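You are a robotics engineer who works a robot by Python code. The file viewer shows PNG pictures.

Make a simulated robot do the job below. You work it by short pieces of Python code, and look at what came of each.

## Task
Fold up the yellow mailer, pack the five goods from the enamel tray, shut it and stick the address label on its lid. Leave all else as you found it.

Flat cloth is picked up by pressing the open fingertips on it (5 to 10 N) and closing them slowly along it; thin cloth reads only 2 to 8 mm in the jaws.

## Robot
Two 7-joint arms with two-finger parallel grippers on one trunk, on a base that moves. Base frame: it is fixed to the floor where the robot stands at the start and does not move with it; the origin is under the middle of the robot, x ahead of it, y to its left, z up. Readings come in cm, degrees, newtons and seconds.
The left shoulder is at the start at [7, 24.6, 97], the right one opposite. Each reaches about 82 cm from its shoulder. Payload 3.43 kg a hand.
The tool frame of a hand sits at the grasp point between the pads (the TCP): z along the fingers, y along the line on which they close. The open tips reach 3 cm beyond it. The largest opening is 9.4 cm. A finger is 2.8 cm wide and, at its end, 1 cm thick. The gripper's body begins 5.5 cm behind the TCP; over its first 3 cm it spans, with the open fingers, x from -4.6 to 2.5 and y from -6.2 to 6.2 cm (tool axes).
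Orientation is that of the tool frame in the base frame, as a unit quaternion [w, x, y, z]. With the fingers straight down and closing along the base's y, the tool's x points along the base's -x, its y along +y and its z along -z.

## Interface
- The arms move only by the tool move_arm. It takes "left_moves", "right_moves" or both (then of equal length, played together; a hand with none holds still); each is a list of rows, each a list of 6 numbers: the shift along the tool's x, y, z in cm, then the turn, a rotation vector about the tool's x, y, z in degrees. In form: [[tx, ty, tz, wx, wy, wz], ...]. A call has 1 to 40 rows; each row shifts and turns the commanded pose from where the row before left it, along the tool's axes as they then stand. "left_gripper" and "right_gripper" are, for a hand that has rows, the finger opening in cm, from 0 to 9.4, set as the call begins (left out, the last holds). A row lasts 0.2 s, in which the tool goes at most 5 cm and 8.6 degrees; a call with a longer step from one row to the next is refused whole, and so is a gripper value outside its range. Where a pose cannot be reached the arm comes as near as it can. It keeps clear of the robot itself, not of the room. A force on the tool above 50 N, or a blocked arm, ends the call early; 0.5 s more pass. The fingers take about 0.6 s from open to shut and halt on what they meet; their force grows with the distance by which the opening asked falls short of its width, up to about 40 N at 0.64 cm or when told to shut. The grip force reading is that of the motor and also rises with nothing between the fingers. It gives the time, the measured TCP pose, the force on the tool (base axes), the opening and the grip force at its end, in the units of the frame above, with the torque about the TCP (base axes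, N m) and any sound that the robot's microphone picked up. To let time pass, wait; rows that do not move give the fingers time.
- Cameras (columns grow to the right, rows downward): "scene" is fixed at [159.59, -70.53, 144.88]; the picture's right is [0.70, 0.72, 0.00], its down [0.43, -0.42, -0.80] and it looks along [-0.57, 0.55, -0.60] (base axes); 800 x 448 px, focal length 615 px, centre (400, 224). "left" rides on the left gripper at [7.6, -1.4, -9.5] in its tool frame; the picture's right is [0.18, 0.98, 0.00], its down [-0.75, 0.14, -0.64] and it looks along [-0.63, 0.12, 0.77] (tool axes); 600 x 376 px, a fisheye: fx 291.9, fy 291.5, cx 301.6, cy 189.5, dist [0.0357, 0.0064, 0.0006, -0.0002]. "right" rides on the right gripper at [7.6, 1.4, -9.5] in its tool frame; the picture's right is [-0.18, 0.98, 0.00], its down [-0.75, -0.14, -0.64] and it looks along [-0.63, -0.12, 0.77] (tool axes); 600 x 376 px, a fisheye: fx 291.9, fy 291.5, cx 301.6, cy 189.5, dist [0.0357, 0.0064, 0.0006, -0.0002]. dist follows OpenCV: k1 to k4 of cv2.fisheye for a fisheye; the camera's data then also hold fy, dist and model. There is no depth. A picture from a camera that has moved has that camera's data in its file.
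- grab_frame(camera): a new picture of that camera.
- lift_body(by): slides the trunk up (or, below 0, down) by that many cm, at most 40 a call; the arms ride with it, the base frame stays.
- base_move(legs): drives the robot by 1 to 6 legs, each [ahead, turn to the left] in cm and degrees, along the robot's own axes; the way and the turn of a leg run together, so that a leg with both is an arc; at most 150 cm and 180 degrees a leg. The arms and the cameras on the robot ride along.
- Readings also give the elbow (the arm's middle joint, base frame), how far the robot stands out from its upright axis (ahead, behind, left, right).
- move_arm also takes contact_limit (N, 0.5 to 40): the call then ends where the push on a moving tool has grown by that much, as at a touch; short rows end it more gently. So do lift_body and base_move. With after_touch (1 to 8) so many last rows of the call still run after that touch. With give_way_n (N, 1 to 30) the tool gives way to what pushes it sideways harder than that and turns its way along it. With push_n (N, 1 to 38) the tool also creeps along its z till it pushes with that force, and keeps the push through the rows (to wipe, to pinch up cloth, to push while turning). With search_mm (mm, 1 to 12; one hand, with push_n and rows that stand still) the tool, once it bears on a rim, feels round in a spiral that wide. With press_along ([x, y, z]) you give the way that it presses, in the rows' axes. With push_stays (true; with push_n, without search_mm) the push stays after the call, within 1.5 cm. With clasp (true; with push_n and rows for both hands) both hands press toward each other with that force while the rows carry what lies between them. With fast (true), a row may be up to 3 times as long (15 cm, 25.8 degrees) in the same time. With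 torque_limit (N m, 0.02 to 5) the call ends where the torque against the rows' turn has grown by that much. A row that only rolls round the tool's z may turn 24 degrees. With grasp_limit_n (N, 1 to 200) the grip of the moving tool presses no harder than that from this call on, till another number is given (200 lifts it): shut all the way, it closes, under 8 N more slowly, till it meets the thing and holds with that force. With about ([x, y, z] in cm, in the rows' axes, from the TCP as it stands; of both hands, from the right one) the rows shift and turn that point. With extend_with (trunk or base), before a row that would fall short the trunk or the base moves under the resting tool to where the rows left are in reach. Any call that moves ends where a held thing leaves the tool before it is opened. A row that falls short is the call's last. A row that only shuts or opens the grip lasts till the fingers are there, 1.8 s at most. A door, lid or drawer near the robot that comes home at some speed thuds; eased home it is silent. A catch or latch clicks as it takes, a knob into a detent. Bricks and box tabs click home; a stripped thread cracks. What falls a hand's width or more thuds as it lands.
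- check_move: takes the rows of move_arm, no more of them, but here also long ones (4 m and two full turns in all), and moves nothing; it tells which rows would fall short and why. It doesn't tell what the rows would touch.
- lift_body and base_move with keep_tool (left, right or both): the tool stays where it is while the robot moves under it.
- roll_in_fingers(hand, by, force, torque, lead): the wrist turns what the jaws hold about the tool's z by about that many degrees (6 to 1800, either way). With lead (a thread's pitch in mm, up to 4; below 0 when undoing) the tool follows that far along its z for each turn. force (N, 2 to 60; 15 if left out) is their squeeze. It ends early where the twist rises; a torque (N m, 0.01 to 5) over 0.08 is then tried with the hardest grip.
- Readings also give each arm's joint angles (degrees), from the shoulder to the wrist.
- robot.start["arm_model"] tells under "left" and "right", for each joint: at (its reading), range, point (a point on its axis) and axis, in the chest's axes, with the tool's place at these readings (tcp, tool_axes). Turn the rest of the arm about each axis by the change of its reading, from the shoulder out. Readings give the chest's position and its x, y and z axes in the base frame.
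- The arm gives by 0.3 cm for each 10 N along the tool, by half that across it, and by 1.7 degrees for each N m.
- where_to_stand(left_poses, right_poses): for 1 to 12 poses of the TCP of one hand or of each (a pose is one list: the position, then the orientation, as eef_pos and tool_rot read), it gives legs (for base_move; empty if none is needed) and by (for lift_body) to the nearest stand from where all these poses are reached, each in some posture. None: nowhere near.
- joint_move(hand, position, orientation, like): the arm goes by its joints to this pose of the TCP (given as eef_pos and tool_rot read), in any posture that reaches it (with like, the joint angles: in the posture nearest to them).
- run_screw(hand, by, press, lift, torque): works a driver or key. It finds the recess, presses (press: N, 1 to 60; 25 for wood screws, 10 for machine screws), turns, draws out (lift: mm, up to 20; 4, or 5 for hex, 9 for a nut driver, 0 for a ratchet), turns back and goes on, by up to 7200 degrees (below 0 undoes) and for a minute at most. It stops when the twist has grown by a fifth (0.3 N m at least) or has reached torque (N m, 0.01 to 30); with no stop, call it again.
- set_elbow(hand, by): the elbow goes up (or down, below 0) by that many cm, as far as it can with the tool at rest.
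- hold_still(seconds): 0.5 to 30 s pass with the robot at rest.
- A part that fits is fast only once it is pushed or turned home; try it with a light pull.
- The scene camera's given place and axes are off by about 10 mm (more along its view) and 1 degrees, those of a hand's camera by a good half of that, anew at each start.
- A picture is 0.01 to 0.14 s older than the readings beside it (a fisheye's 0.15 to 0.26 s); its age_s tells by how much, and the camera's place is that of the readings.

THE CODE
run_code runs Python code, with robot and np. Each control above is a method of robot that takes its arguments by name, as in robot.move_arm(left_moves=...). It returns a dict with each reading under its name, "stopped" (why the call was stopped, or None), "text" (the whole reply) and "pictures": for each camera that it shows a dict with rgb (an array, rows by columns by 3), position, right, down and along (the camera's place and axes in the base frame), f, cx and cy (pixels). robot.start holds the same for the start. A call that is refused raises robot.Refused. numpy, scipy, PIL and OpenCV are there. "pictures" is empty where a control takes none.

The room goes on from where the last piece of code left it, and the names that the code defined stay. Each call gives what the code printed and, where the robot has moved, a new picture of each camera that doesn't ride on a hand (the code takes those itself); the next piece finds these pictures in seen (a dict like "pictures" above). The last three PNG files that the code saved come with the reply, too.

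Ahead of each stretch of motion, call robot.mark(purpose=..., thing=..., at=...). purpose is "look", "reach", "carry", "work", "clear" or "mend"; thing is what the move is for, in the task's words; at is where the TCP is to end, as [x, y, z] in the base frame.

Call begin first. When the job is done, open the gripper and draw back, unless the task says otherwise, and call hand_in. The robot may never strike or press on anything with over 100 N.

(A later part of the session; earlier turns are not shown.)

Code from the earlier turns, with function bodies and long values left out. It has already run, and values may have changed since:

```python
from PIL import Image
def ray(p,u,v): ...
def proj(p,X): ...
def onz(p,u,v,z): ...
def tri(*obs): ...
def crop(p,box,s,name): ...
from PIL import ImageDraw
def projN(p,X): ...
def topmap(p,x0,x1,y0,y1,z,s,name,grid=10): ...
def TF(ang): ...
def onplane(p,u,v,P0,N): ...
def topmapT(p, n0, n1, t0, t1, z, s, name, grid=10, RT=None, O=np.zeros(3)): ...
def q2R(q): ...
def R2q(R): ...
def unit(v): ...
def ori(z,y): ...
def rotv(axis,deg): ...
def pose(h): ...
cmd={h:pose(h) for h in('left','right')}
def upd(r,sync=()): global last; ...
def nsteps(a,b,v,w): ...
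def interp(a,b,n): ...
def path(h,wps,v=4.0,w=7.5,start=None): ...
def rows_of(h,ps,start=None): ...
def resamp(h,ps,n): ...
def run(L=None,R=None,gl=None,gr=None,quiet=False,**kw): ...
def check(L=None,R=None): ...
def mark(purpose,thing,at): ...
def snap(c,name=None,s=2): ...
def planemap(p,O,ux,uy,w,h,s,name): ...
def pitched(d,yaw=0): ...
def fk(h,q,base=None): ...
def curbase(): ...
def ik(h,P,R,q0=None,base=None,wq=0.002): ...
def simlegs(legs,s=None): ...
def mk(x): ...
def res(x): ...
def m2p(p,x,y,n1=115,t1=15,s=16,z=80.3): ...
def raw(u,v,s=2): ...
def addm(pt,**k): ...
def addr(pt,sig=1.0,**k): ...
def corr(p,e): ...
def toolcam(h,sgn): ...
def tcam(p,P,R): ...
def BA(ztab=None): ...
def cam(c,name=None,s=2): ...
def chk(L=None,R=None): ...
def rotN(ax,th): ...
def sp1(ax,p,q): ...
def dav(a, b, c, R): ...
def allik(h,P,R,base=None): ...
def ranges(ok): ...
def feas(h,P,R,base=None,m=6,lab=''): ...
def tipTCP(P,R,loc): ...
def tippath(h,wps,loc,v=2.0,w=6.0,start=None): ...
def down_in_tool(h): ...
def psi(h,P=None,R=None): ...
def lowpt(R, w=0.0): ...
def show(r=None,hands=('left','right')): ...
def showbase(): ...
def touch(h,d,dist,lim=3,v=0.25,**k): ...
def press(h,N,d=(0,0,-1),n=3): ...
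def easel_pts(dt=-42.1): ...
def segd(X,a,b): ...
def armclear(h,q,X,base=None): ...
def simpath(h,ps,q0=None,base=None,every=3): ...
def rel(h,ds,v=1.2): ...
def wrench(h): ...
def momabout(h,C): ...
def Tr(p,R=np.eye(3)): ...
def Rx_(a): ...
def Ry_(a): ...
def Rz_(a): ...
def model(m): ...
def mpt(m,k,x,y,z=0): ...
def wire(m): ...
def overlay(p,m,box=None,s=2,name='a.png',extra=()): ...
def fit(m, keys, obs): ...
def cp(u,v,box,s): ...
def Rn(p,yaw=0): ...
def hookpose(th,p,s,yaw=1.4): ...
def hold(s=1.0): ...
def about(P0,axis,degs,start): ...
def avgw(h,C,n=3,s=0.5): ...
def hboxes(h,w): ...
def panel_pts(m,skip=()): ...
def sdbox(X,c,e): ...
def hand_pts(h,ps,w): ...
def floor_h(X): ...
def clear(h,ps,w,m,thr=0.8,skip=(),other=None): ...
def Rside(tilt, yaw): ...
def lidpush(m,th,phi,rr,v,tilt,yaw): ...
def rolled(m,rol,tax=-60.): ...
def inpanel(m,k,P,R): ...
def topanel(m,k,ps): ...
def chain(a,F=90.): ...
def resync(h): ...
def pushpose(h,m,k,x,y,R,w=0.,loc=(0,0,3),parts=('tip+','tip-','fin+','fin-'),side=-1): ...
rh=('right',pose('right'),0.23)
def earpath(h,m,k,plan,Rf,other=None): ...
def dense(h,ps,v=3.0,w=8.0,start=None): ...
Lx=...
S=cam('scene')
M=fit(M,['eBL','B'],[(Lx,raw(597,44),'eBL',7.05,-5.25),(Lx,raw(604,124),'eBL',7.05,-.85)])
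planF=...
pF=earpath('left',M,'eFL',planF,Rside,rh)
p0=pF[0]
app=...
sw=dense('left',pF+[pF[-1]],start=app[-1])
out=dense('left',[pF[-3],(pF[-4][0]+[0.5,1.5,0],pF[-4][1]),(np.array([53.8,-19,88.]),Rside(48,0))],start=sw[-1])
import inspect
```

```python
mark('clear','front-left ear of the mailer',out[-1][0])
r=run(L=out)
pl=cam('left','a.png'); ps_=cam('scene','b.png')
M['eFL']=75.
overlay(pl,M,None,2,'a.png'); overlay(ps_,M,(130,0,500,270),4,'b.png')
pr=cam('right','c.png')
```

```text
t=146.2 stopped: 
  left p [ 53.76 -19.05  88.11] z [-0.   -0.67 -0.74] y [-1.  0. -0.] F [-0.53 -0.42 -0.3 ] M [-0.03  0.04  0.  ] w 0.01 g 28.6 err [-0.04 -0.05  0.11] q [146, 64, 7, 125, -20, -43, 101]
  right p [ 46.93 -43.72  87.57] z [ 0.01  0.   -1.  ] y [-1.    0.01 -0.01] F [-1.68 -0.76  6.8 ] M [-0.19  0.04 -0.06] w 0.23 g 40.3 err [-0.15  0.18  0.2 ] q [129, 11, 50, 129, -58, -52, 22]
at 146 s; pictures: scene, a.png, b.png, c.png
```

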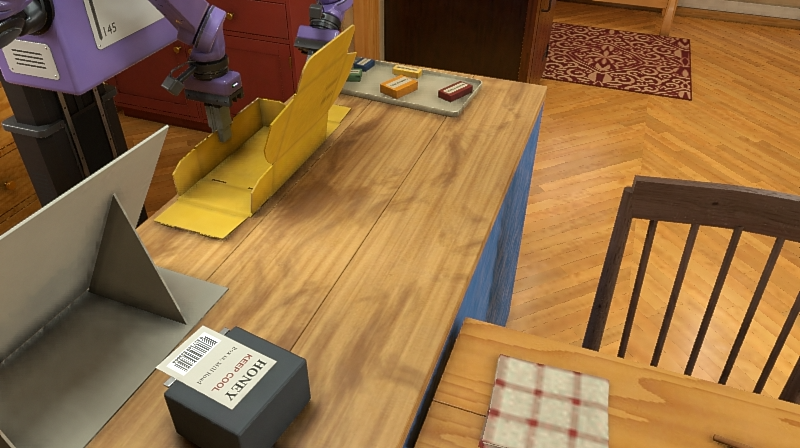

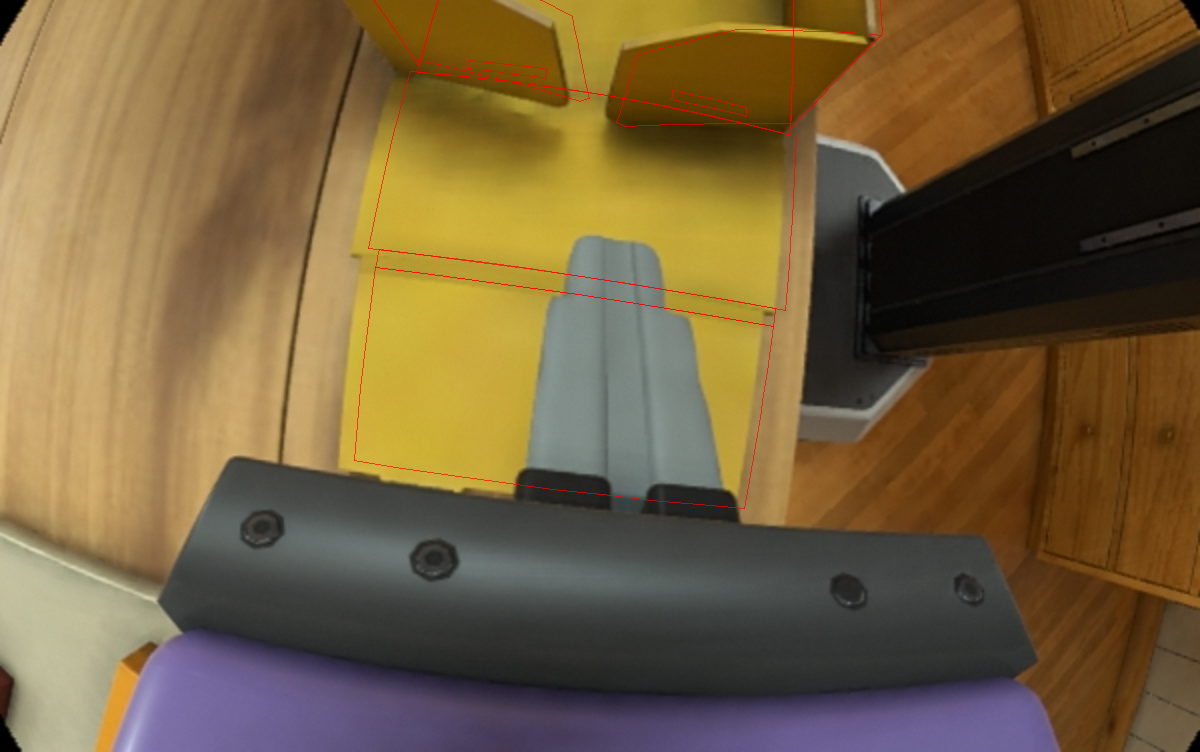

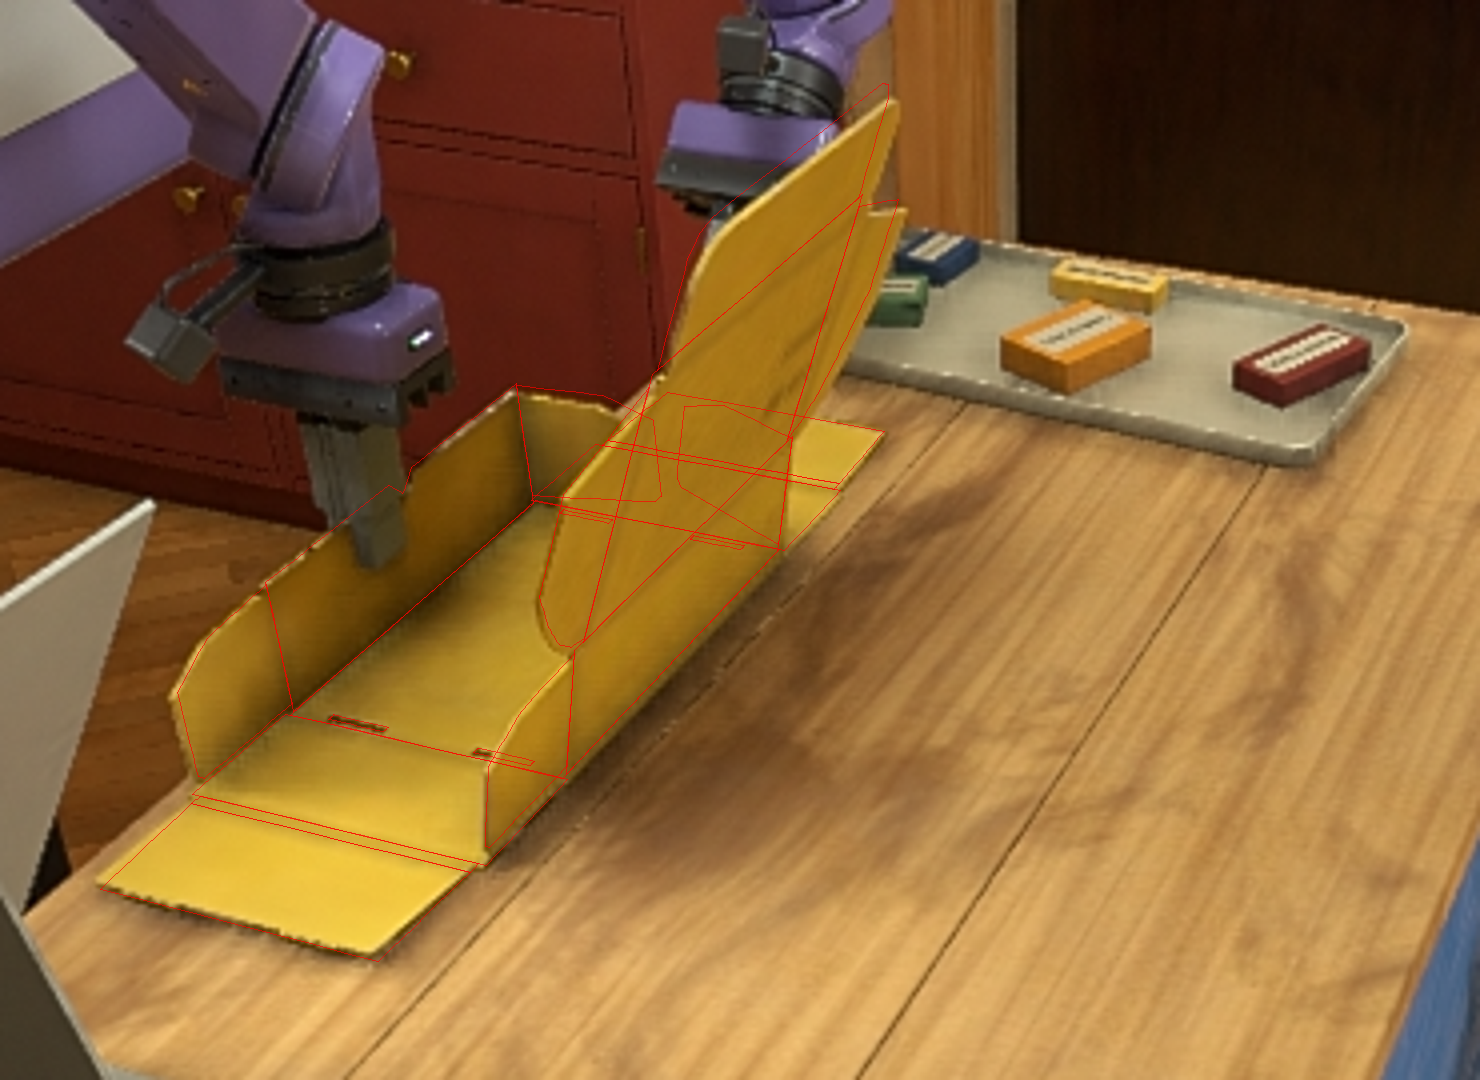

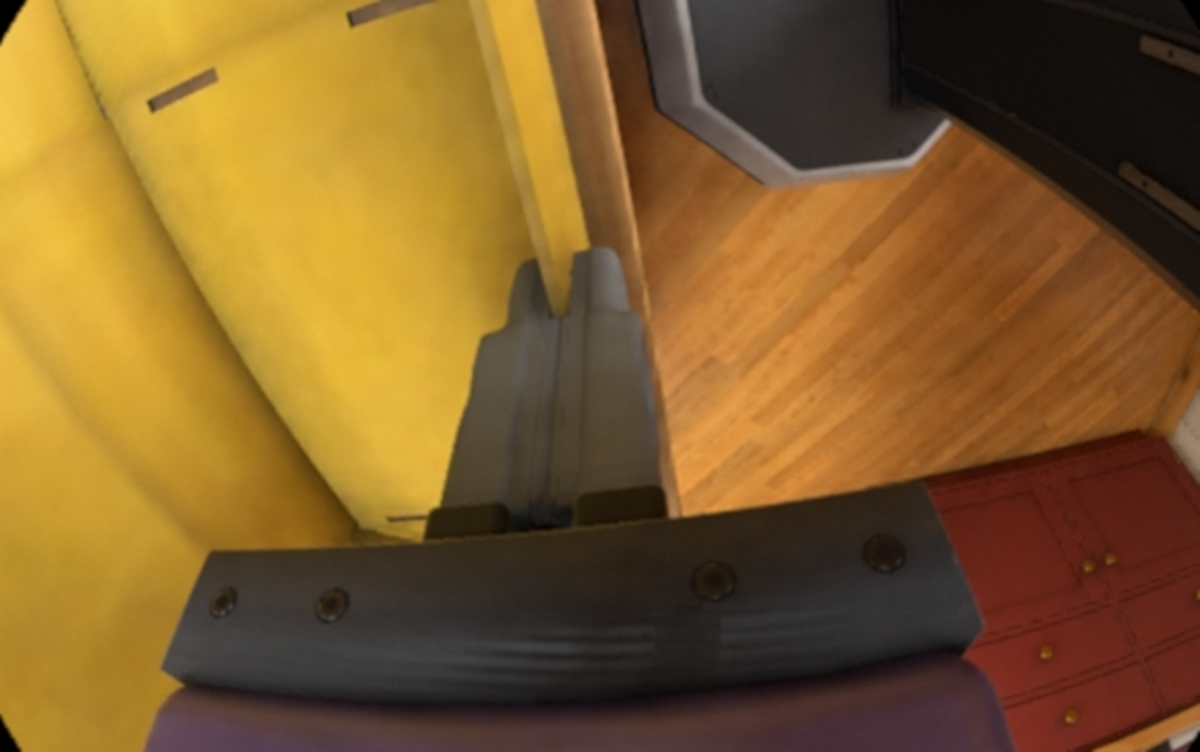

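```python
crop(pl,(150,0,450,140),5,'a.png') if 'box' in str(inspect.signature(crop)) else None
```

```text
(p, box, s, name)
at 146 s; pictures: a.png
```

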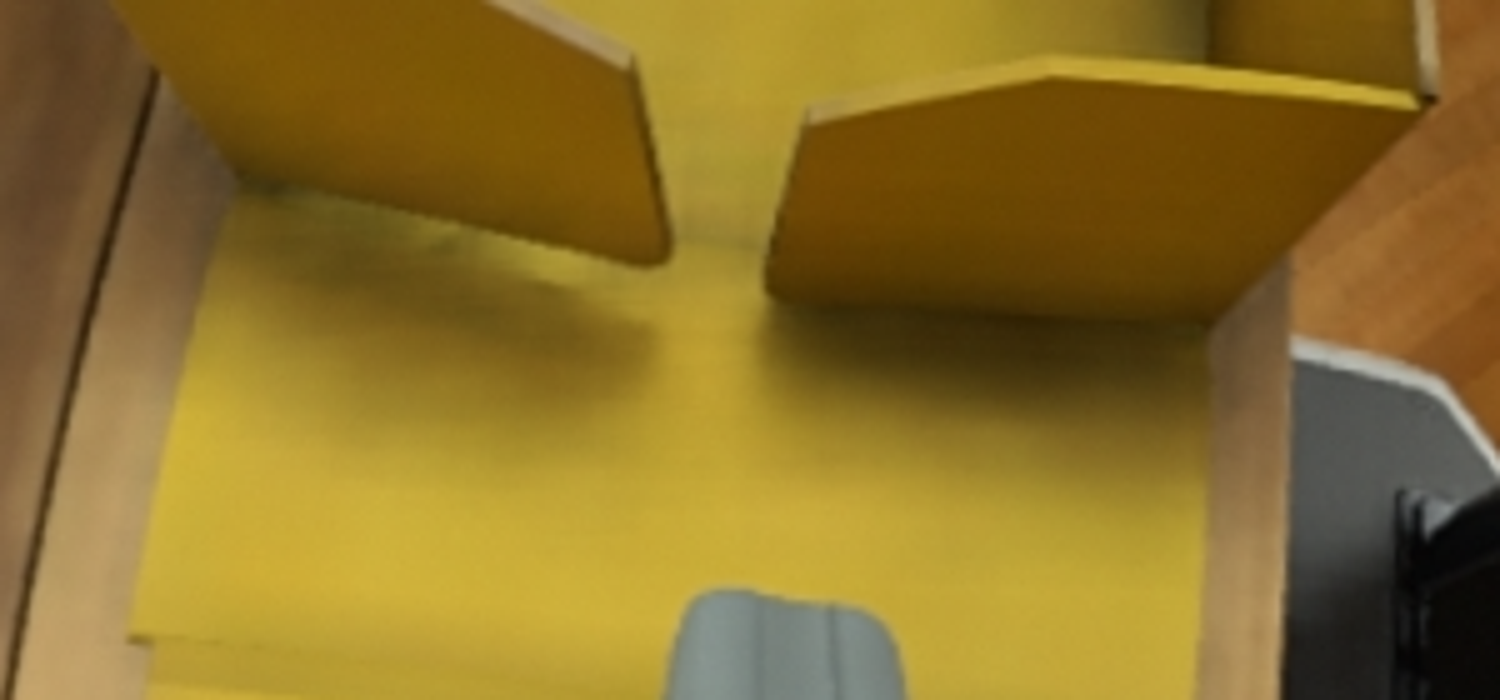

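```python
bx=(150,0,450,140)
sb=(130,0,500,270)
obs=[(pl,cp(128,639,bx,5),'sL',7.05,7.5),(pl,raw(783,312),'sL',7.05,-7.5),(pl,raw(339,468),'iL',6.65,6.85),
     (pl,cp(808,116,bx,5),'eFL',7.05,5.25),(pl,cp(1052,66,bx,5),'eFL',4.5,6.55),(pl,cp(1420,102,bx,5),'eFL',0,6.85),
     (pl,cp(632,62,bx,5),'eBL',7.05,-5.25),(pl,cp(672,250,bx,5),'eBL',7.05,-.85),(pl,cp(236,178,bx,5),'base',7.3,11.2),(pl,cp(1212,324,bx,5),'base',-7.3,11.2)]
Mf=fit(M,['n','t','yaw','B','eFL','eBL','F'],obs)
for k in ['sL','iL','eFL','eBL']: print(k,[np.round(mpt(Mf,k,x,y),1).tolist() for x,y in model(Mf)[k][1]])
overlay(pl,Mf,None,2,'a.png'); overlay(ps_,Mf,sb,4,'b.png'); overlay(pr,Mf,None,2,'c.png')
```

```text
{'n': 43.42, 't': -36.82, 'yaw': -54.02, 'B': 93.95, 'eFL': 84.16, 'eBL': 57.33, 'F': 109.65} res [ 115.4   46.5 -190.7 -148.5   22.5  -17.     8.3   -8.3  -15.2    5.1  -34.8   37.6    6.1    0.3   -7.    -5.    85.8  -58.2  -16.1   61.4]
sL [[57.0, -36.2, 80.2], [62.7, -32.1, 80.2], [53.9, -20.0, 80.2], [48.2, -24.1, 80.2]]
iL [[63.0, -31.4, 80.2], [68.2, -27.3, 80.2], [60.1, -16.2, 80.2], [54.6, -19.9, 80.2]]
eFL [[48.2, -24.6, 80.6], [52.4, -29.3, 78.4], [52.7, -29.7, 78.6], [53.6, -30.9, 82.8], [52.2, -29.4, 84.9], [49.4, -26.4, 86.7]]
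eBL [[56.5, -36.2, 80.6], [56.2, -29.5, 80.3], [56.1, -29.1, 80.6], [56.0, -28.9, 85.0], [56.0, -31.4, 86.5], [56.3, -35.8, 87.0]]
at 146 s; pictures: a.png, b.png, c.png
```

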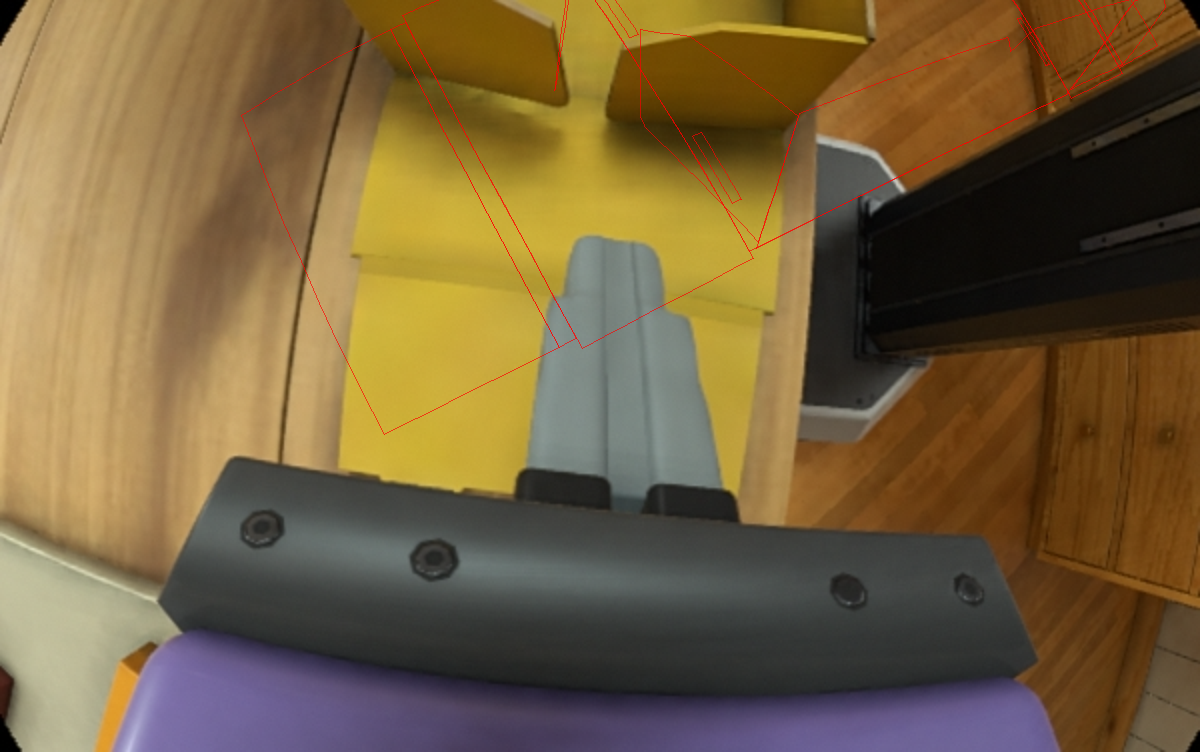

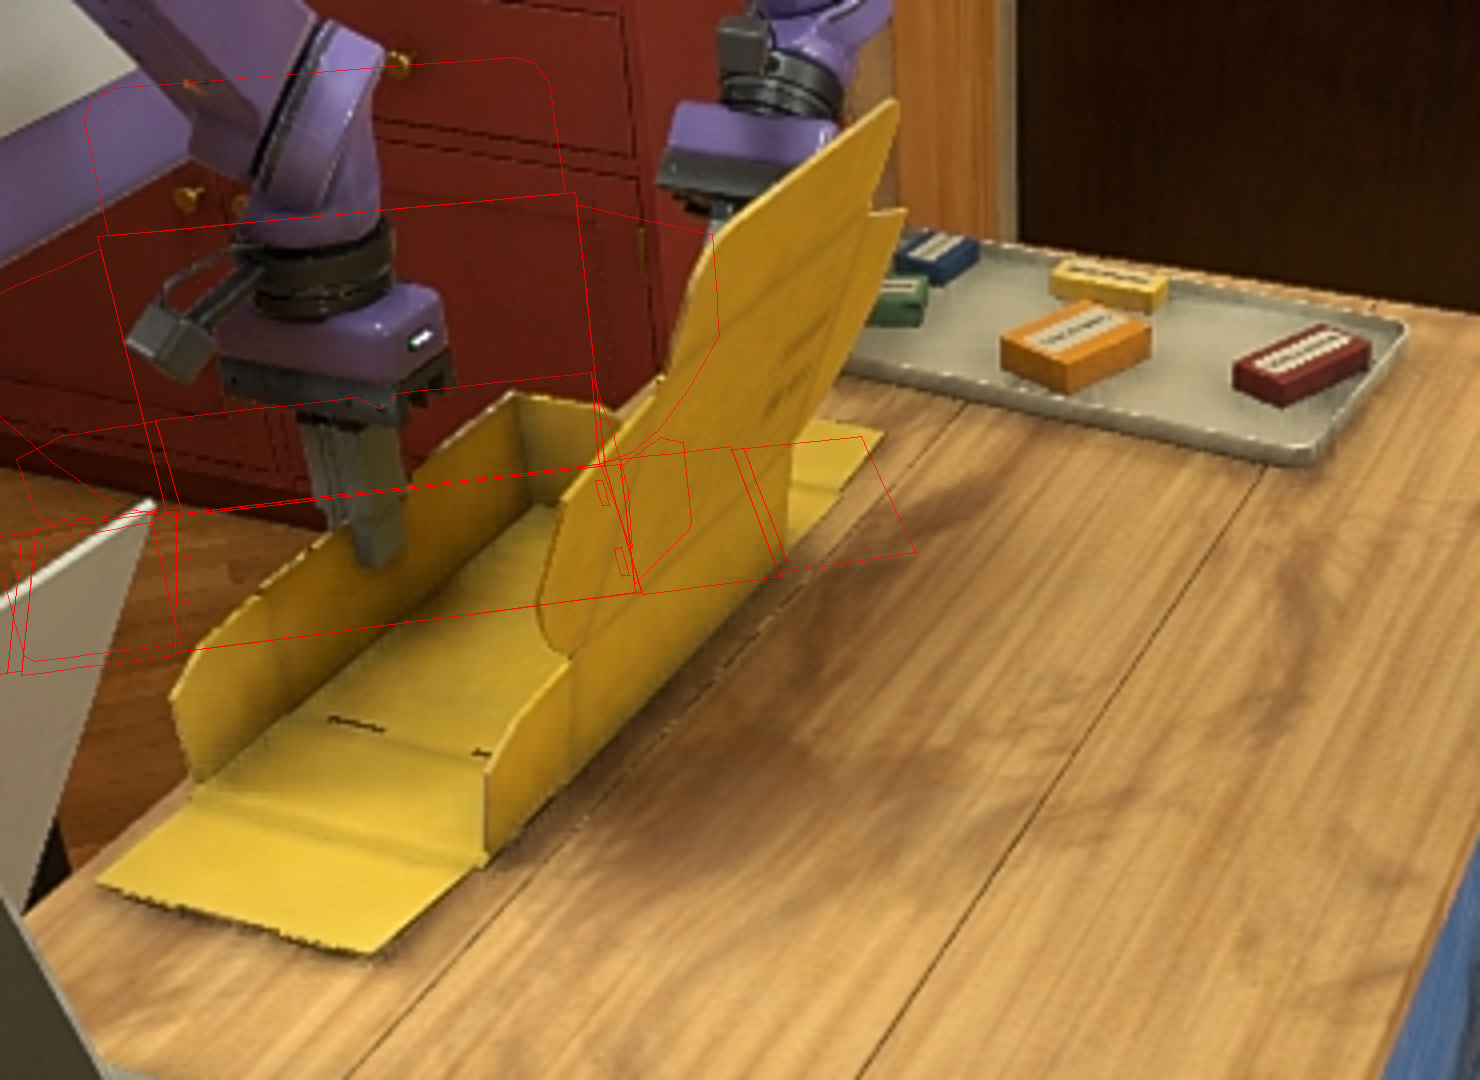

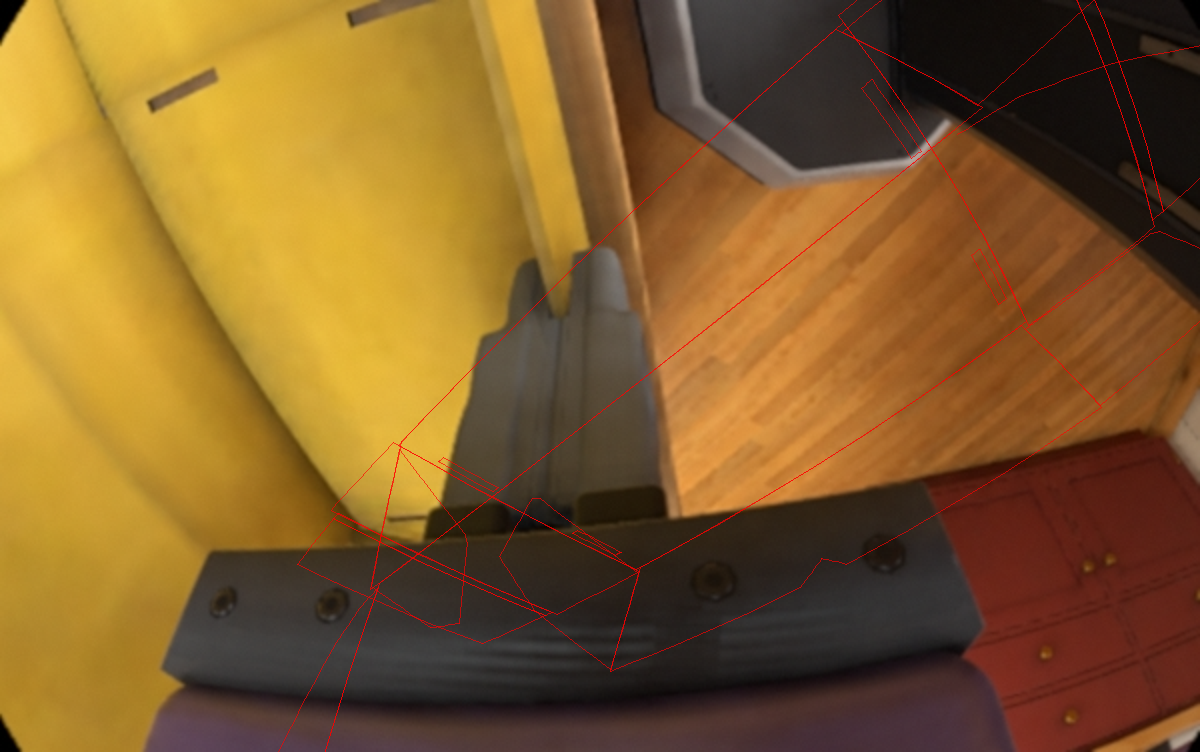

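```python
obs=[(pl,cp(128,639,bx,5),'sL',7.05,-7.5),(pl,raw(783,312),'sL',7.05,7.5),(pl,raw(339,468),'iL',6.65,-6.85),
     (pl,cp(808,116,bx,5),'eFL',7.05,5.25),(pl,cp(1052,66,bx,5),'eFL',4.5,6.55),(pl,cp(1420,102,bx,5),'eFL',0,6.85),
     (pl,cp(632,62,bx,5),'eBL',7.05,-5.25),(pl,cp(672,250,bx,5),'eBL',7.05,-.85),(pl,cp(236,178,bx,5),'base',7.3,11.2),(pl,cp(1212,324,bx,5),'base',-7.3,11.2)]
Mf=fit(M,['n','t','yaw','B','eFL','eBL','F'],obs)
for k in ['sL','iL','eFL','eBL']: print(k,[np.round(mpt(Mf,k,x,y),1).tolist() for x,y in model(Mf)[k][1]])
overlay(pl,Mf,None,2,'a.png'); overlay(ps_,Mf,sb,4,'b.png'); overlay(pr,Mf,None,2,'c.png')
```

```text
{'n': 54.78, 't': -40.55, 'yaw': 0.26, 'B': 79.46, 'eFL': 77.44, 'eBL': 75.4, 'F': 88.76} res [ 1.3 -0.1 -5.2  0.3  1.6 -0.6 -0.9  0.5  0.9 -0.8  0.8 -2.7 -0.4 -1.1  1.7  1.8  2.9  2.  -2.8  2.1]
sL [[62.2, -29.2, 80.2], [62.2, -22.2, 80.2], [47.2, -22.2, 80.2], [47.2, -29.3, 80.2]]
iL [[61.8, -21.5, 80.2], [61.5, -14.9, 80.2], [47.8, -14.9, 80.2], [47.6, -21.6, 80.2]]
eFL [[47.5, -29.6, 80.6], [54.0, -28.1, 80.8], [54.4, -28.0, 81.2], [54.3, -28.0, 85.6], [51.7, -28.6, 86.8], [47.4, -29.6, 87.0]]
eBL [[62.0, -29.5, 80.6], [55.7, -27.9, 81.9], [55.4, -27.8, 82.3], [56.2, -27.8, 86.6], [58.9, -28.4, 87.4], [63.2, -29.5, 86.9]]
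at 146 s; pictures: a.png, b.png, c.png
```

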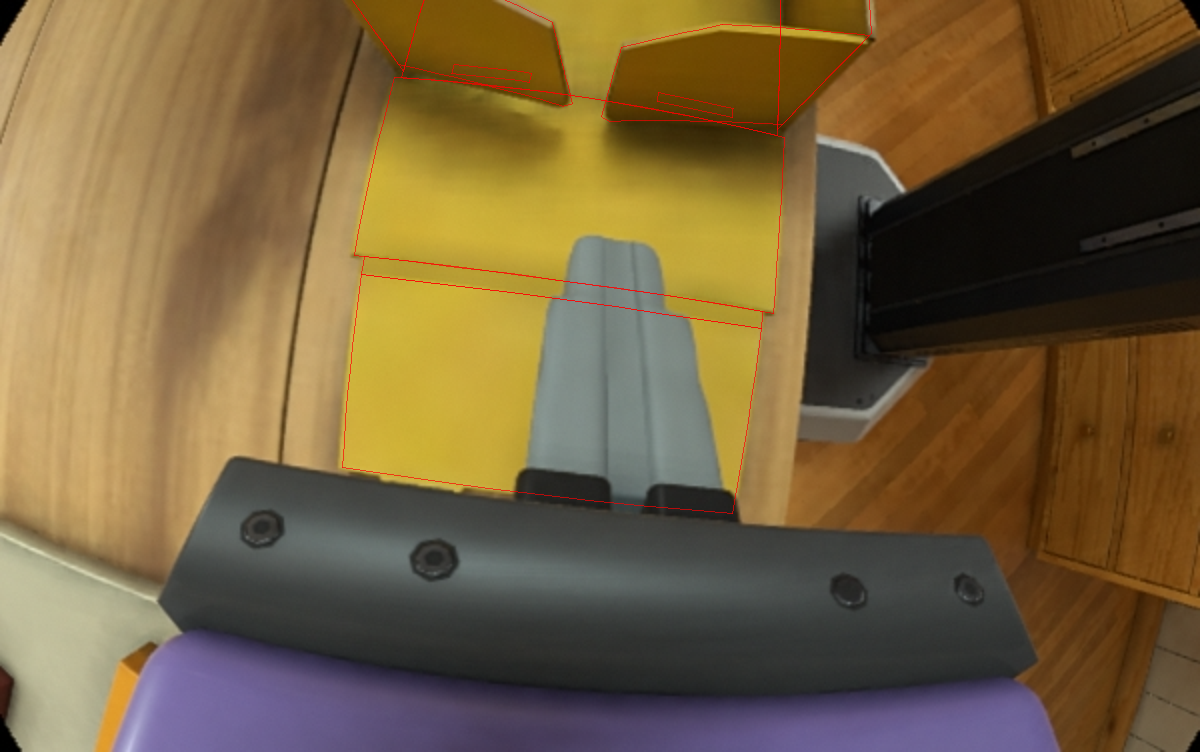

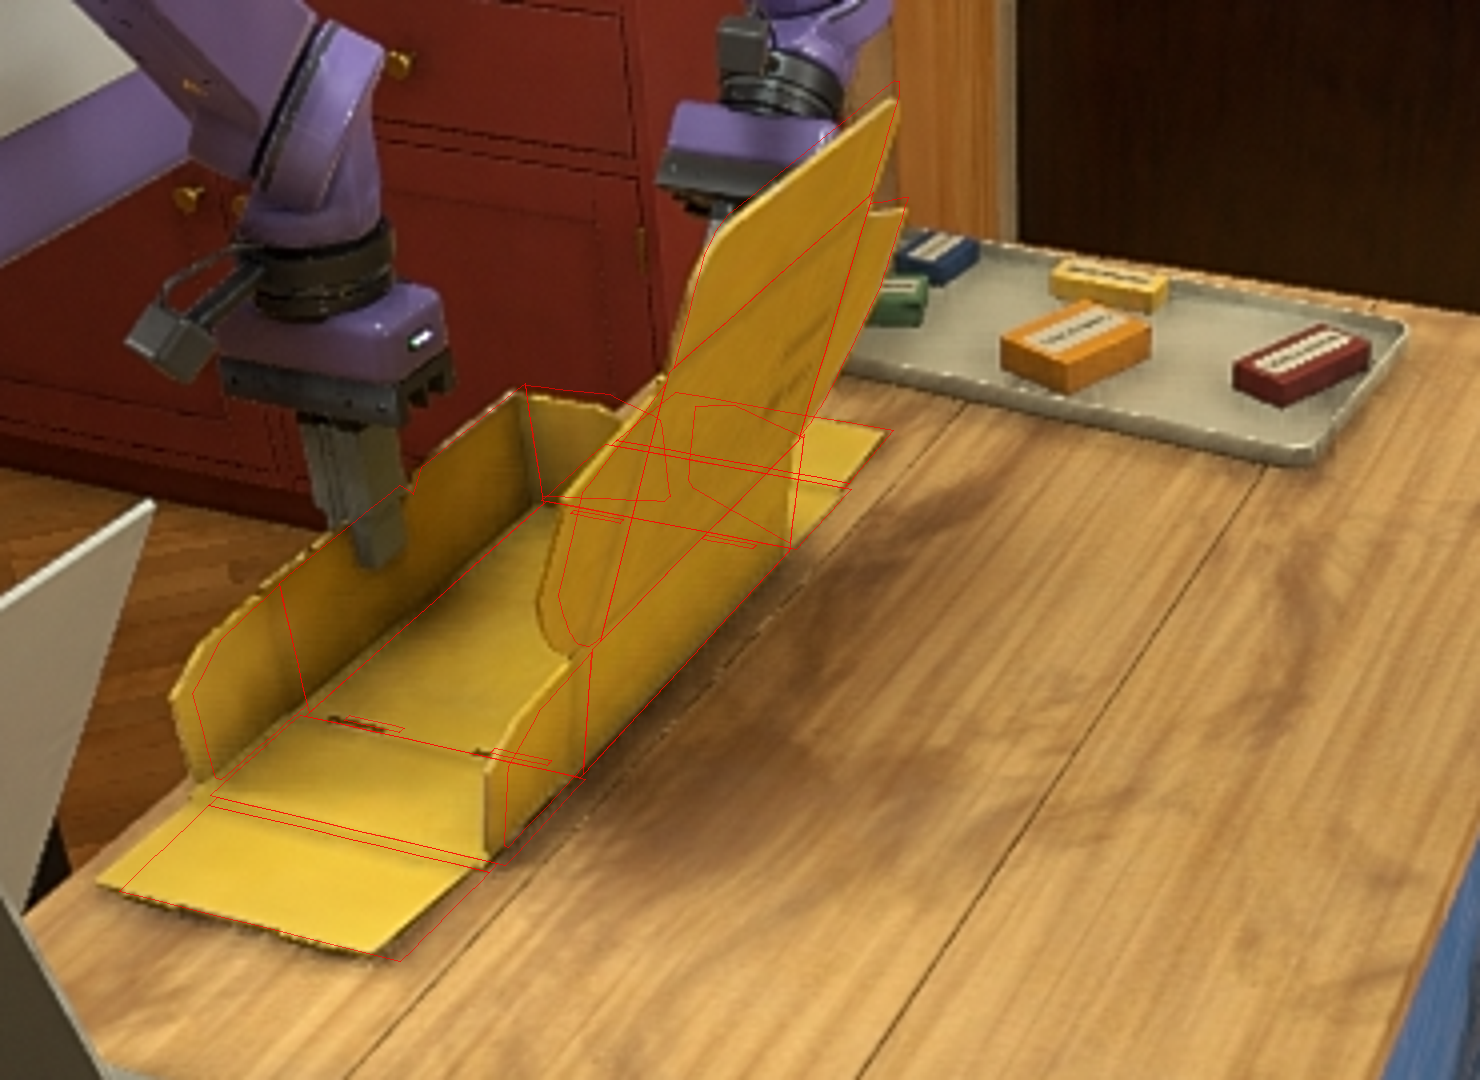

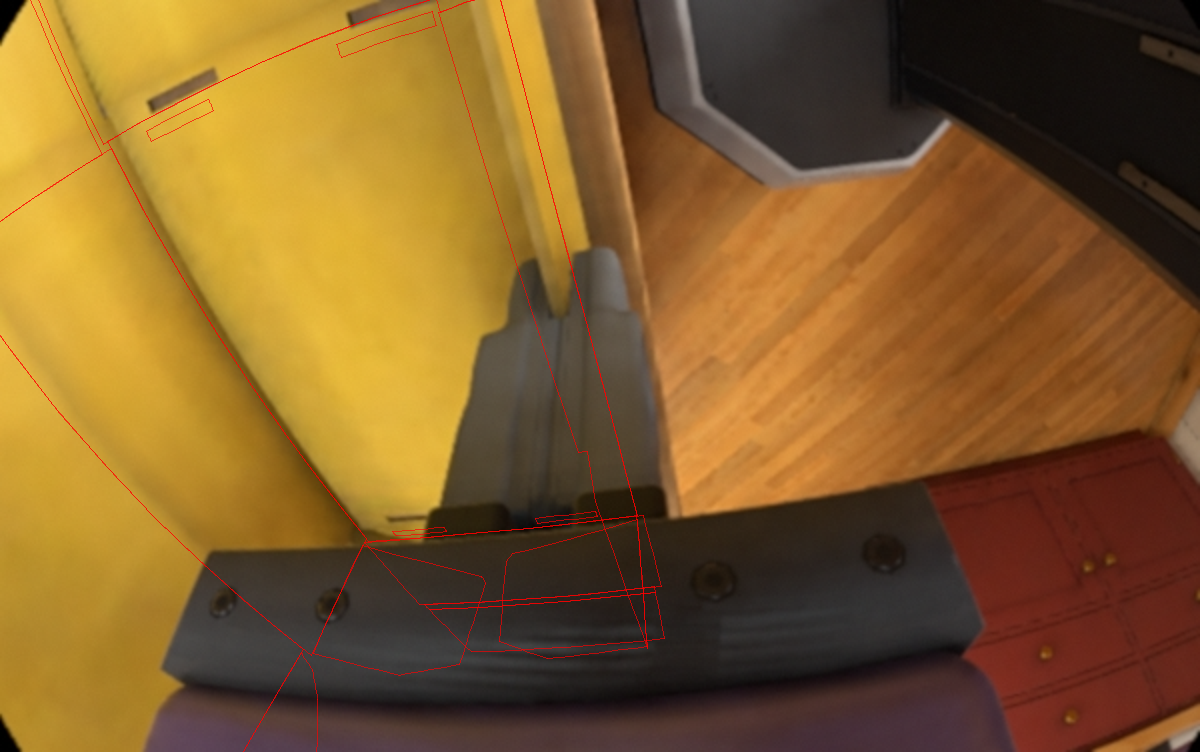

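```python
from scipy.optimize import minimize
M.update(n=54.35,t=-40.7,yaw=-1.0,B=79.,eFL=77.4,eBL=75.4,lid=-10.)
ML=dict(Mf,F=89.5,lid=-10.)   # as the left hand's camera sees it
def chain(a):
    s,p,i=np.radians(a); d=lambda x:np.array([np.cos(x),np.sin(x)])
    A=7.05*d(s); Bq=A+.65*d(s+p); C=Bq+7.0*d(s+p+i); return A,Bq,C
_s1=np.linspace(0,1,60)[:,None]; _s2=np.linspace(0,1,5)[:,None]
def cpts(a):
    A,Bq,C=chain(a); return np.r_[A*_s1,A+(Bq-A)*_s2,Bq+(C-Bq)*_s1]
def axes2(al):
    a=np.radians(al); return np.array([-np.sin(a),-np.cos(a)]),np.array([np.cos(a),-np.sin(a)])  # z, y(out)
def boxes2(w): return [((s*(w/2+.5),1.65),(.5,1.35)) for s in(1,-1)]+[((s*(w/2+.68),-2.6),(.93,2.9)) for s in(1,-1)]+[((0,-8),(6.2,2.5))]
def sd2(X,T,al,w):
    z,y=axes2(al); L=np.c_[(X-T)@y,(X-T)@z]; o=[]
    for c,e in boxes2(w):
        q=abs(L-c)-e; o.append(np.linalg.norm(np.maximum(q,0),axis=1)+np.minimum(q.max(1),0))
    return np.array(o)
def sim2(keys,kr=1.,a0=(0,0,0),yld=50.,step=.12):
    a=np.array(a0,float); r0=np.zeros(3); K=np.array([1,kr,kr])*.2/50; res=[]
    for j,(k0,k1) in enumerate(zip(keys[:-1],keys[1:])):
        k0=np.array(k0,float);k1=np.array(k1,float); n=int(max(np.linalg.norm(k1[:2]-k0[:2])+abs(k1[2]-k0[2])*.08+abs(k1[3]-k0[3])/2,.2)/step)+1
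        for s in np.arange(1,n+1)/n:
            k=k0+(k1-k0)*s
            def En(x):
                X=cpts(x); d=np.minimum(sd2(X,k[:2],k[2],k[3]).min(1)-.1,0)
                return (K*(x-r0)**2).sum()/2*np.pi/180+ 3*(d**2).sum()+.02*max(x[0]-90,0)**2+.02*max(x[1]-95,0)**2+.02*max(x[2]-95,0)**2+.02*min(x[0],0)**2
            a=minimize(En,a,method='Nelder-Mead',options=dict(initial_simplex=a+np.r_[np.zeros((1,3)),np.eye(3)*.4],xatol=.03,fatol=1e-6,maxfev=250)).x
            r0=np.clip(r0,a-yld,a+yld)
        res.append((a.copy(),sd2(cpts(a),k1[:2],k1[2],k1[3]).min(1)-.1))
    return res
def key(corner,al,w,which):  # which: 'top' outer corner of the inner finger, 'out' pad corner of the outer finger
    z,y=axes2(al); off={'top':-(w/2+1),'in':-w/2,'out':w/2}[which]; T=np.array(corner,float)-3*z-off*y; return [T[0],T[1],al,w]
pol=lambda R,a:(R*np.cos(np.radians(a)),R*np.sin(np.radians(a)))
W2=3.6
KS=[key(pol(12.3,3),45,0,'top'),key(pol(12.3,14),45,0,'top'),key(pol(12,28),48,0,'top'),key(pol(11.6,42),52,0,'top'),
    key(pol(11.3,56),56,W2,'top'),key(pol(11,70),60,W2,'top'),key(pol(10.7,85),60,W2,'top'),key((.5,5.6),58,W2,'out'),key((.4,5.4),45,W2,'out'),
    key((.4,5.2),32,W2,'out'),key((.4,4.6),20,W2,'out'),key((.4,3.2),12,W2,'out'),[-.33,5.8,0,W2],[-.33,5.8,0,1.35]]
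def draw2(KS,ress,name):
    S=16; im=Image.new('RGB',(5*400,3*400),'white'); d=ImageDraw.Draw(im)
    for j,k in enumerate(KS[1:]):
        o=np.array([(j%5)*400+130,(j//5)*400+370]); f=lambda p:tuple(o+np.array([p[0],-p[1]])*S)
        d.line([f((-8,0)),f((16,0))],fill='gray'); d.line([f((-.3,.5)),f((-.3,6.85))],fill='orange')
        z,y=axes2(k[2])
        for c,e in boxes2(k[3]): d.polygon([f(np.array(k[:2])+y*(c[0]+a*e[0])+z*(c[1]+b*e[1])) for a,b in((1,1),(1,-1),(-1,-1),(-1,1))],outline='black')
        for res,col in zip(ress,('red','green','blue')): d.line([f((0,0))]+[f(p) for p in chain(res[j][0])],fill=col,width=2)
    im.save(name)
import time as _t; t0=_t.time()
ress=[sim2(KS,kr,step=.2) for kr in(.4,1,2)]
for j,k in enumerate(KS[1:]): print(np.round(k,1),[np.round(r[j][0]).tolist() for r in ress],np.round(ress[1][j][1],1))
draw2(KS,ress,'a.png'); print(_t.time()-t0)
```

```text
[14.8  4.4 45.   0. ] [[0.0, 0.0, 0.0], [0.0, -0.0, -0.0], [0.0, 0.0, -0.0]] [1.5 2.2 3.1 3.9 8.5]
[13.5  6.9 48.   0. ] [[0.0, 0.0, 0.0], [0.0, -0.0, -0.0], [0.0, 0.0, -0.0]] [4.  4.8 5.4 6.4 9.1]
[11.6  8.8 52.   0. ] [[0.0, 0.0, 0.0], [0.0, -0.0, -0.0], [0.0, 0.0, -0.0]] [6.1 6.9 7.3 8.3 8.8]
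[10.4  8.7 56.   3.6] [[0.0, 0.0, 0.0], [0.0, -0.0, -0.0], [0.0, 0.0, -0.0]] [4.6 8.4 5.6 9.7 7.5]
[ 7.8  9.4 60.   3.6] [[0.0, 0.0, 0.0], [0.0, -0.0, -0.0], [0.0, 0.0, -0.0]] [ 5.4  9.4  6.2 10.5  6.8]
[ 4.9  9.7 60.   3.6] [[0.0, 0.0, 0.0], [0.0, -0.0, -0.0], [0.0, 0.0, -0.0]] [ 5.7  9.7  6.5 10.8  7. ]
[ 2.1  8.7 58.   3.6] [[0.0, 0.0, 0.0], [0.0, -0.0, -0.0], [0.0, 0.0, -0.0]] [4.7 8.7 5.6 9.8 6.3]
[ 1.2  8.8 45.   3.6] [[0.0, 0.0, 0.0], [0.0, -0.0, -0.0], [0.0, 0.0, -0.0]] [4.6 8.1 6.1 9.6 8.2]
[ 0.5  8.7 32.   3.6] [[0.0, 0.0, 0.0], [0.0, -0.0, -0.0], [0.0, 0.0, -0.0]] [ 4.6  7.5  6.5  9.2 10. ]
[-0.3  8.  20.   3.6] [[0.0, 0.0, 0.0], [0.0, -0.0, -0.0], [0.0, 0.0, -0.0]] [ 4.2  6.4  6.5  8.4 11. ]
[-0.7  6.5 12.   3.6] [[0.0, 0.0, 0.0], [0.0, -0.0, -0.0], [0.0, 0.0, -0.0]] [ 2.9  4.9  5.4  6.8 10.5]
[-0.3  5.8  0.   3.6] [[0.0, 0.0, 0.0], [0.0, -0.0, -0.0], [0.0, 0.0, -0.0]] [ 2.7  3.4  5.4  5.7 11.2]
[-0.3  5.8  0.   1.4] [[0.0, 0.0, 0.0], [0.0, -0.0, -0.0], [0.0, 0.0, -0.0]] [ 2.7  2.9  5.4  5.5 11.2]
5.511619806289673
at 146 s; pictures: a.png
```

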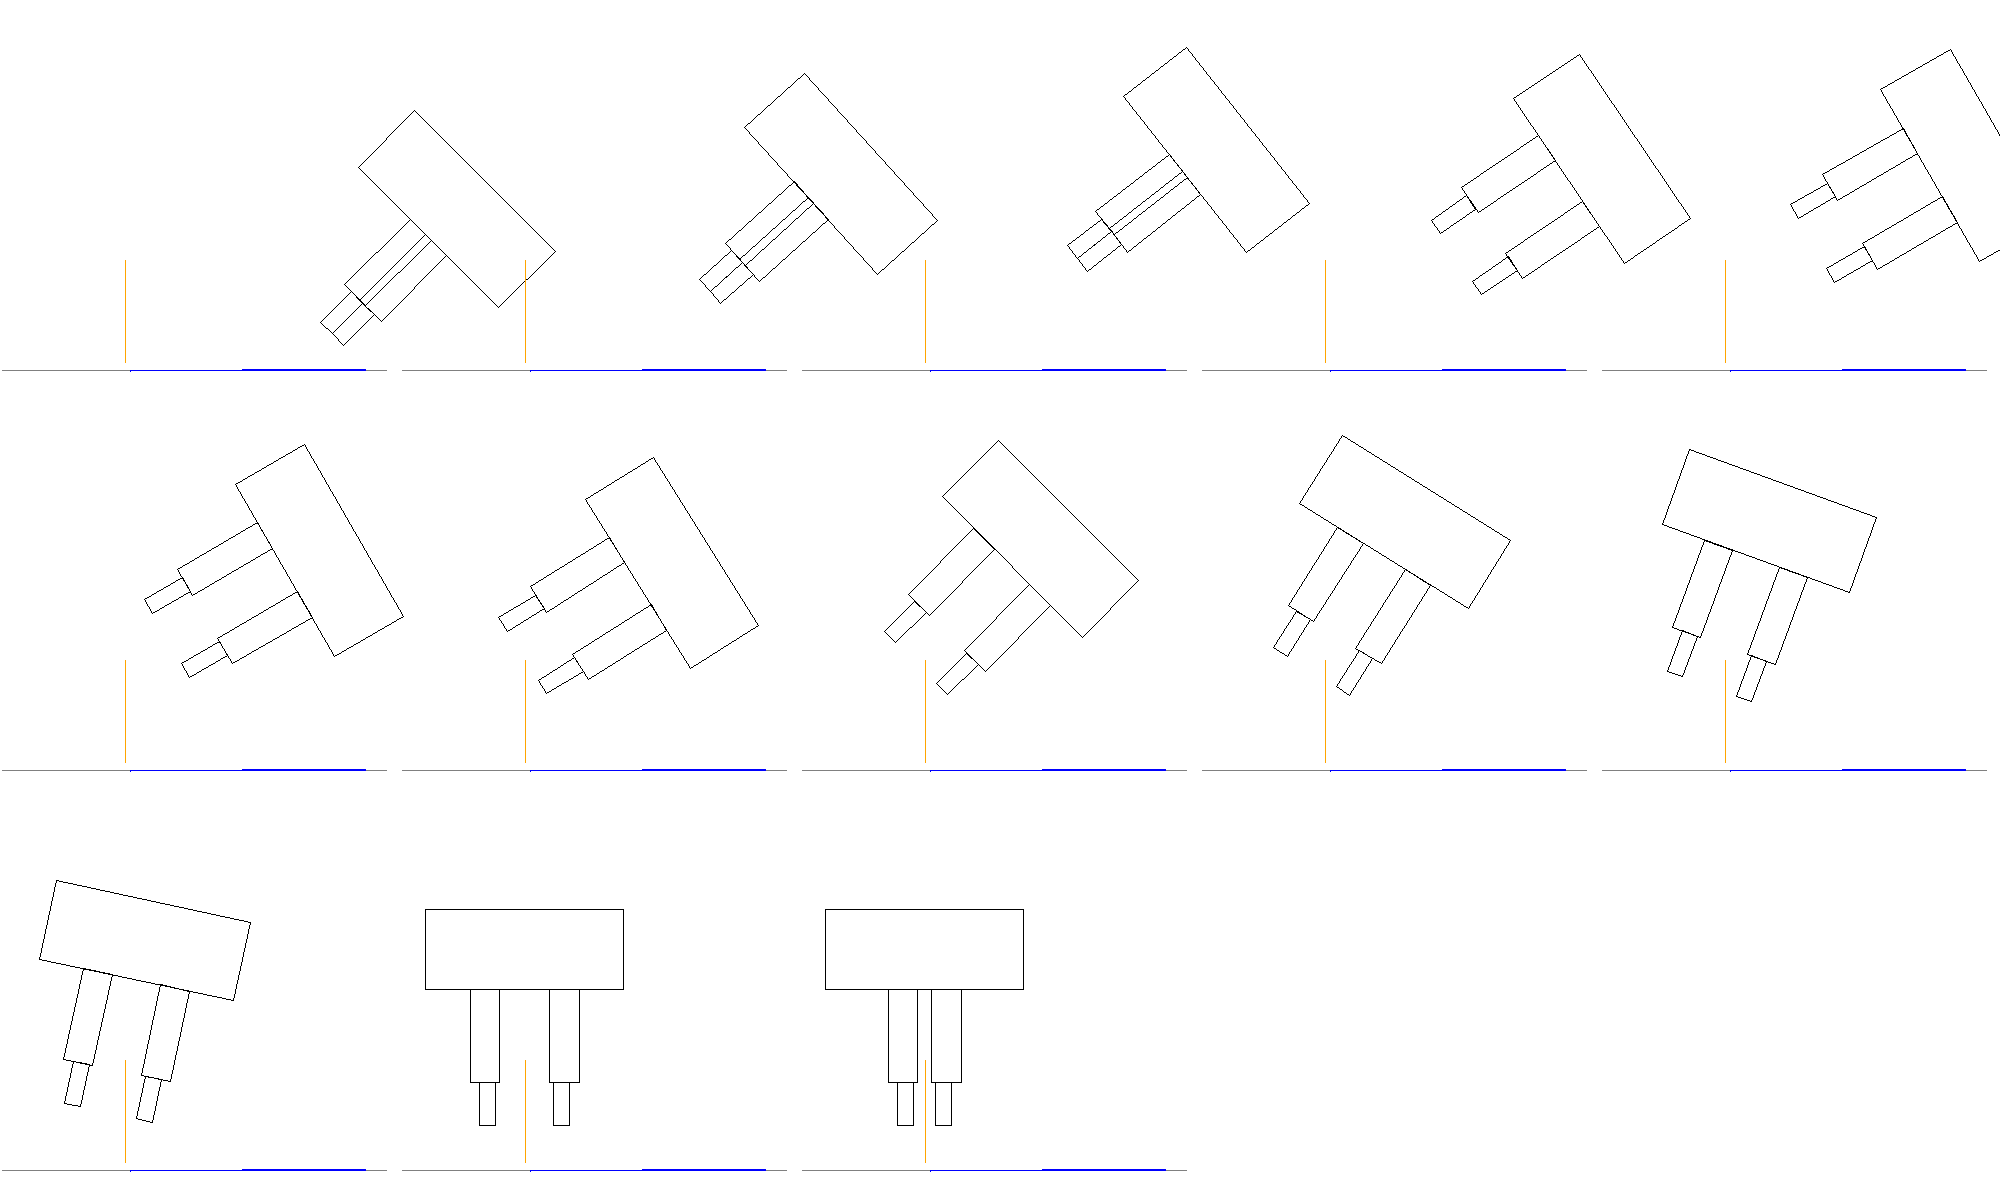

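```python
KS[0]=key(pol(12.3,-12),45,0,'top')
ress=[sim2(KS,kr,step=.15) for kr in(.4,1,2)]
for j,k in enumerate(KS[1:]): print(np.round(k,1),[np.round(r[j][0]).tolist() for r in ress],np.round(ress[1][j][1],1))
draw2(KS,ress,'a.png')
```

```text
[14.8  4.4 45.   0. ] [[8.0, 12.0, 11.0], [15.0, 8.0, 7.0], [18.0, 5.0, 4.0]] [ 1.6  0.6  1.4 -0.   5.5]
[13.5  6.9 48.   0. ] [[15.0, 17.0, 15.0], [20.0, 11.0, 10.0], [26.0, 7.0, 6.0]] [ 1.  -0.   0.8  0.1  5.9]
[11.6  8.8 52.   0. ] [[23.0, 24.0, 22.0], [31.0, 16.0, 13.0], [37.0, 8.0, 7.0]] [ 0.9 -0.   1.7  0.4  5.8]
[10.4  8.7 56.   3.6] [[22.0, 40.0, 35.0], [43.0, 20.0, 17.0], [49.0, 11.0, 9.0]] [ 3.2 -0.   5.   1.5  6.4]
[ 7.8  9.4 60.   3.6] [[22.0, 85.0, -13.0], [53.0, 25.0, 21.0], [64.0, 11.0, 8.0]] [ 1.6 -0.   4.   2.3  7.5]
[ 4.9  9.7 60.   3.6] [[6.0, 85.0, 36.0], [66.0, 29.0, 23.0], [80.0, 9.0, 7.0]] [ 0.3 -0.   2.8  2.7  8.4]
[ 2.1  8.7 58.   3.6] [[-0.0, 88.0, 53.0], [90.0, 29.0, 20.0], [90.0, 28.0, 20.0]] [ 0.4 -0.   2.6  2.5  8. ]
[ 1.2  8.8 45.   3.6] [[1.0, 81.0, 44.0], [90.0, 45.0, 32.0], [90.0, 44.0, 33.0]] [ 0.3 -0.   2.1  2.1  7.5]
[ 0.5  8.7 32.   3.6] [[2.0, 80.0, 43.0], [90.0, 61.0, 38.0], [90.0, 59.0, 39.0]] [ 0.3 -0.   1.6  1.8  7.1]
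[-0.3  8.  20.   3.6] [[0.0, 45.0, 9.0], [86.0, 79.0, 42.0], [88.0, 78.0, 43.0]] [-0.  -0.   0.5  1.6  6.1]
[-0.7  6.5 12.   3.6] [[0.0, 45.0, 9.0], [84.0, 93.0, 48.0], [84.0, 93.0, 48.0]] [-0.  -0.   0.   1.2  4.6]
[-0.3  5.8  0.   3.6] [[0.0, 45.0, 9.0], [81.0, 95.0, 63.0], [81.0, 95.0, 63.0]] [ 0.5 -0.  -0.   1.2  4.2]
[-0.3  5.8  0.   1.4] [[0.0, 45.0, 9.0], [90.0, 95.0, 83.0], [90.0, 95.0, 81.0]] [ 0.2  0.1 -0.  -0.   4.2]
at 146 s; pictures: a.png
```

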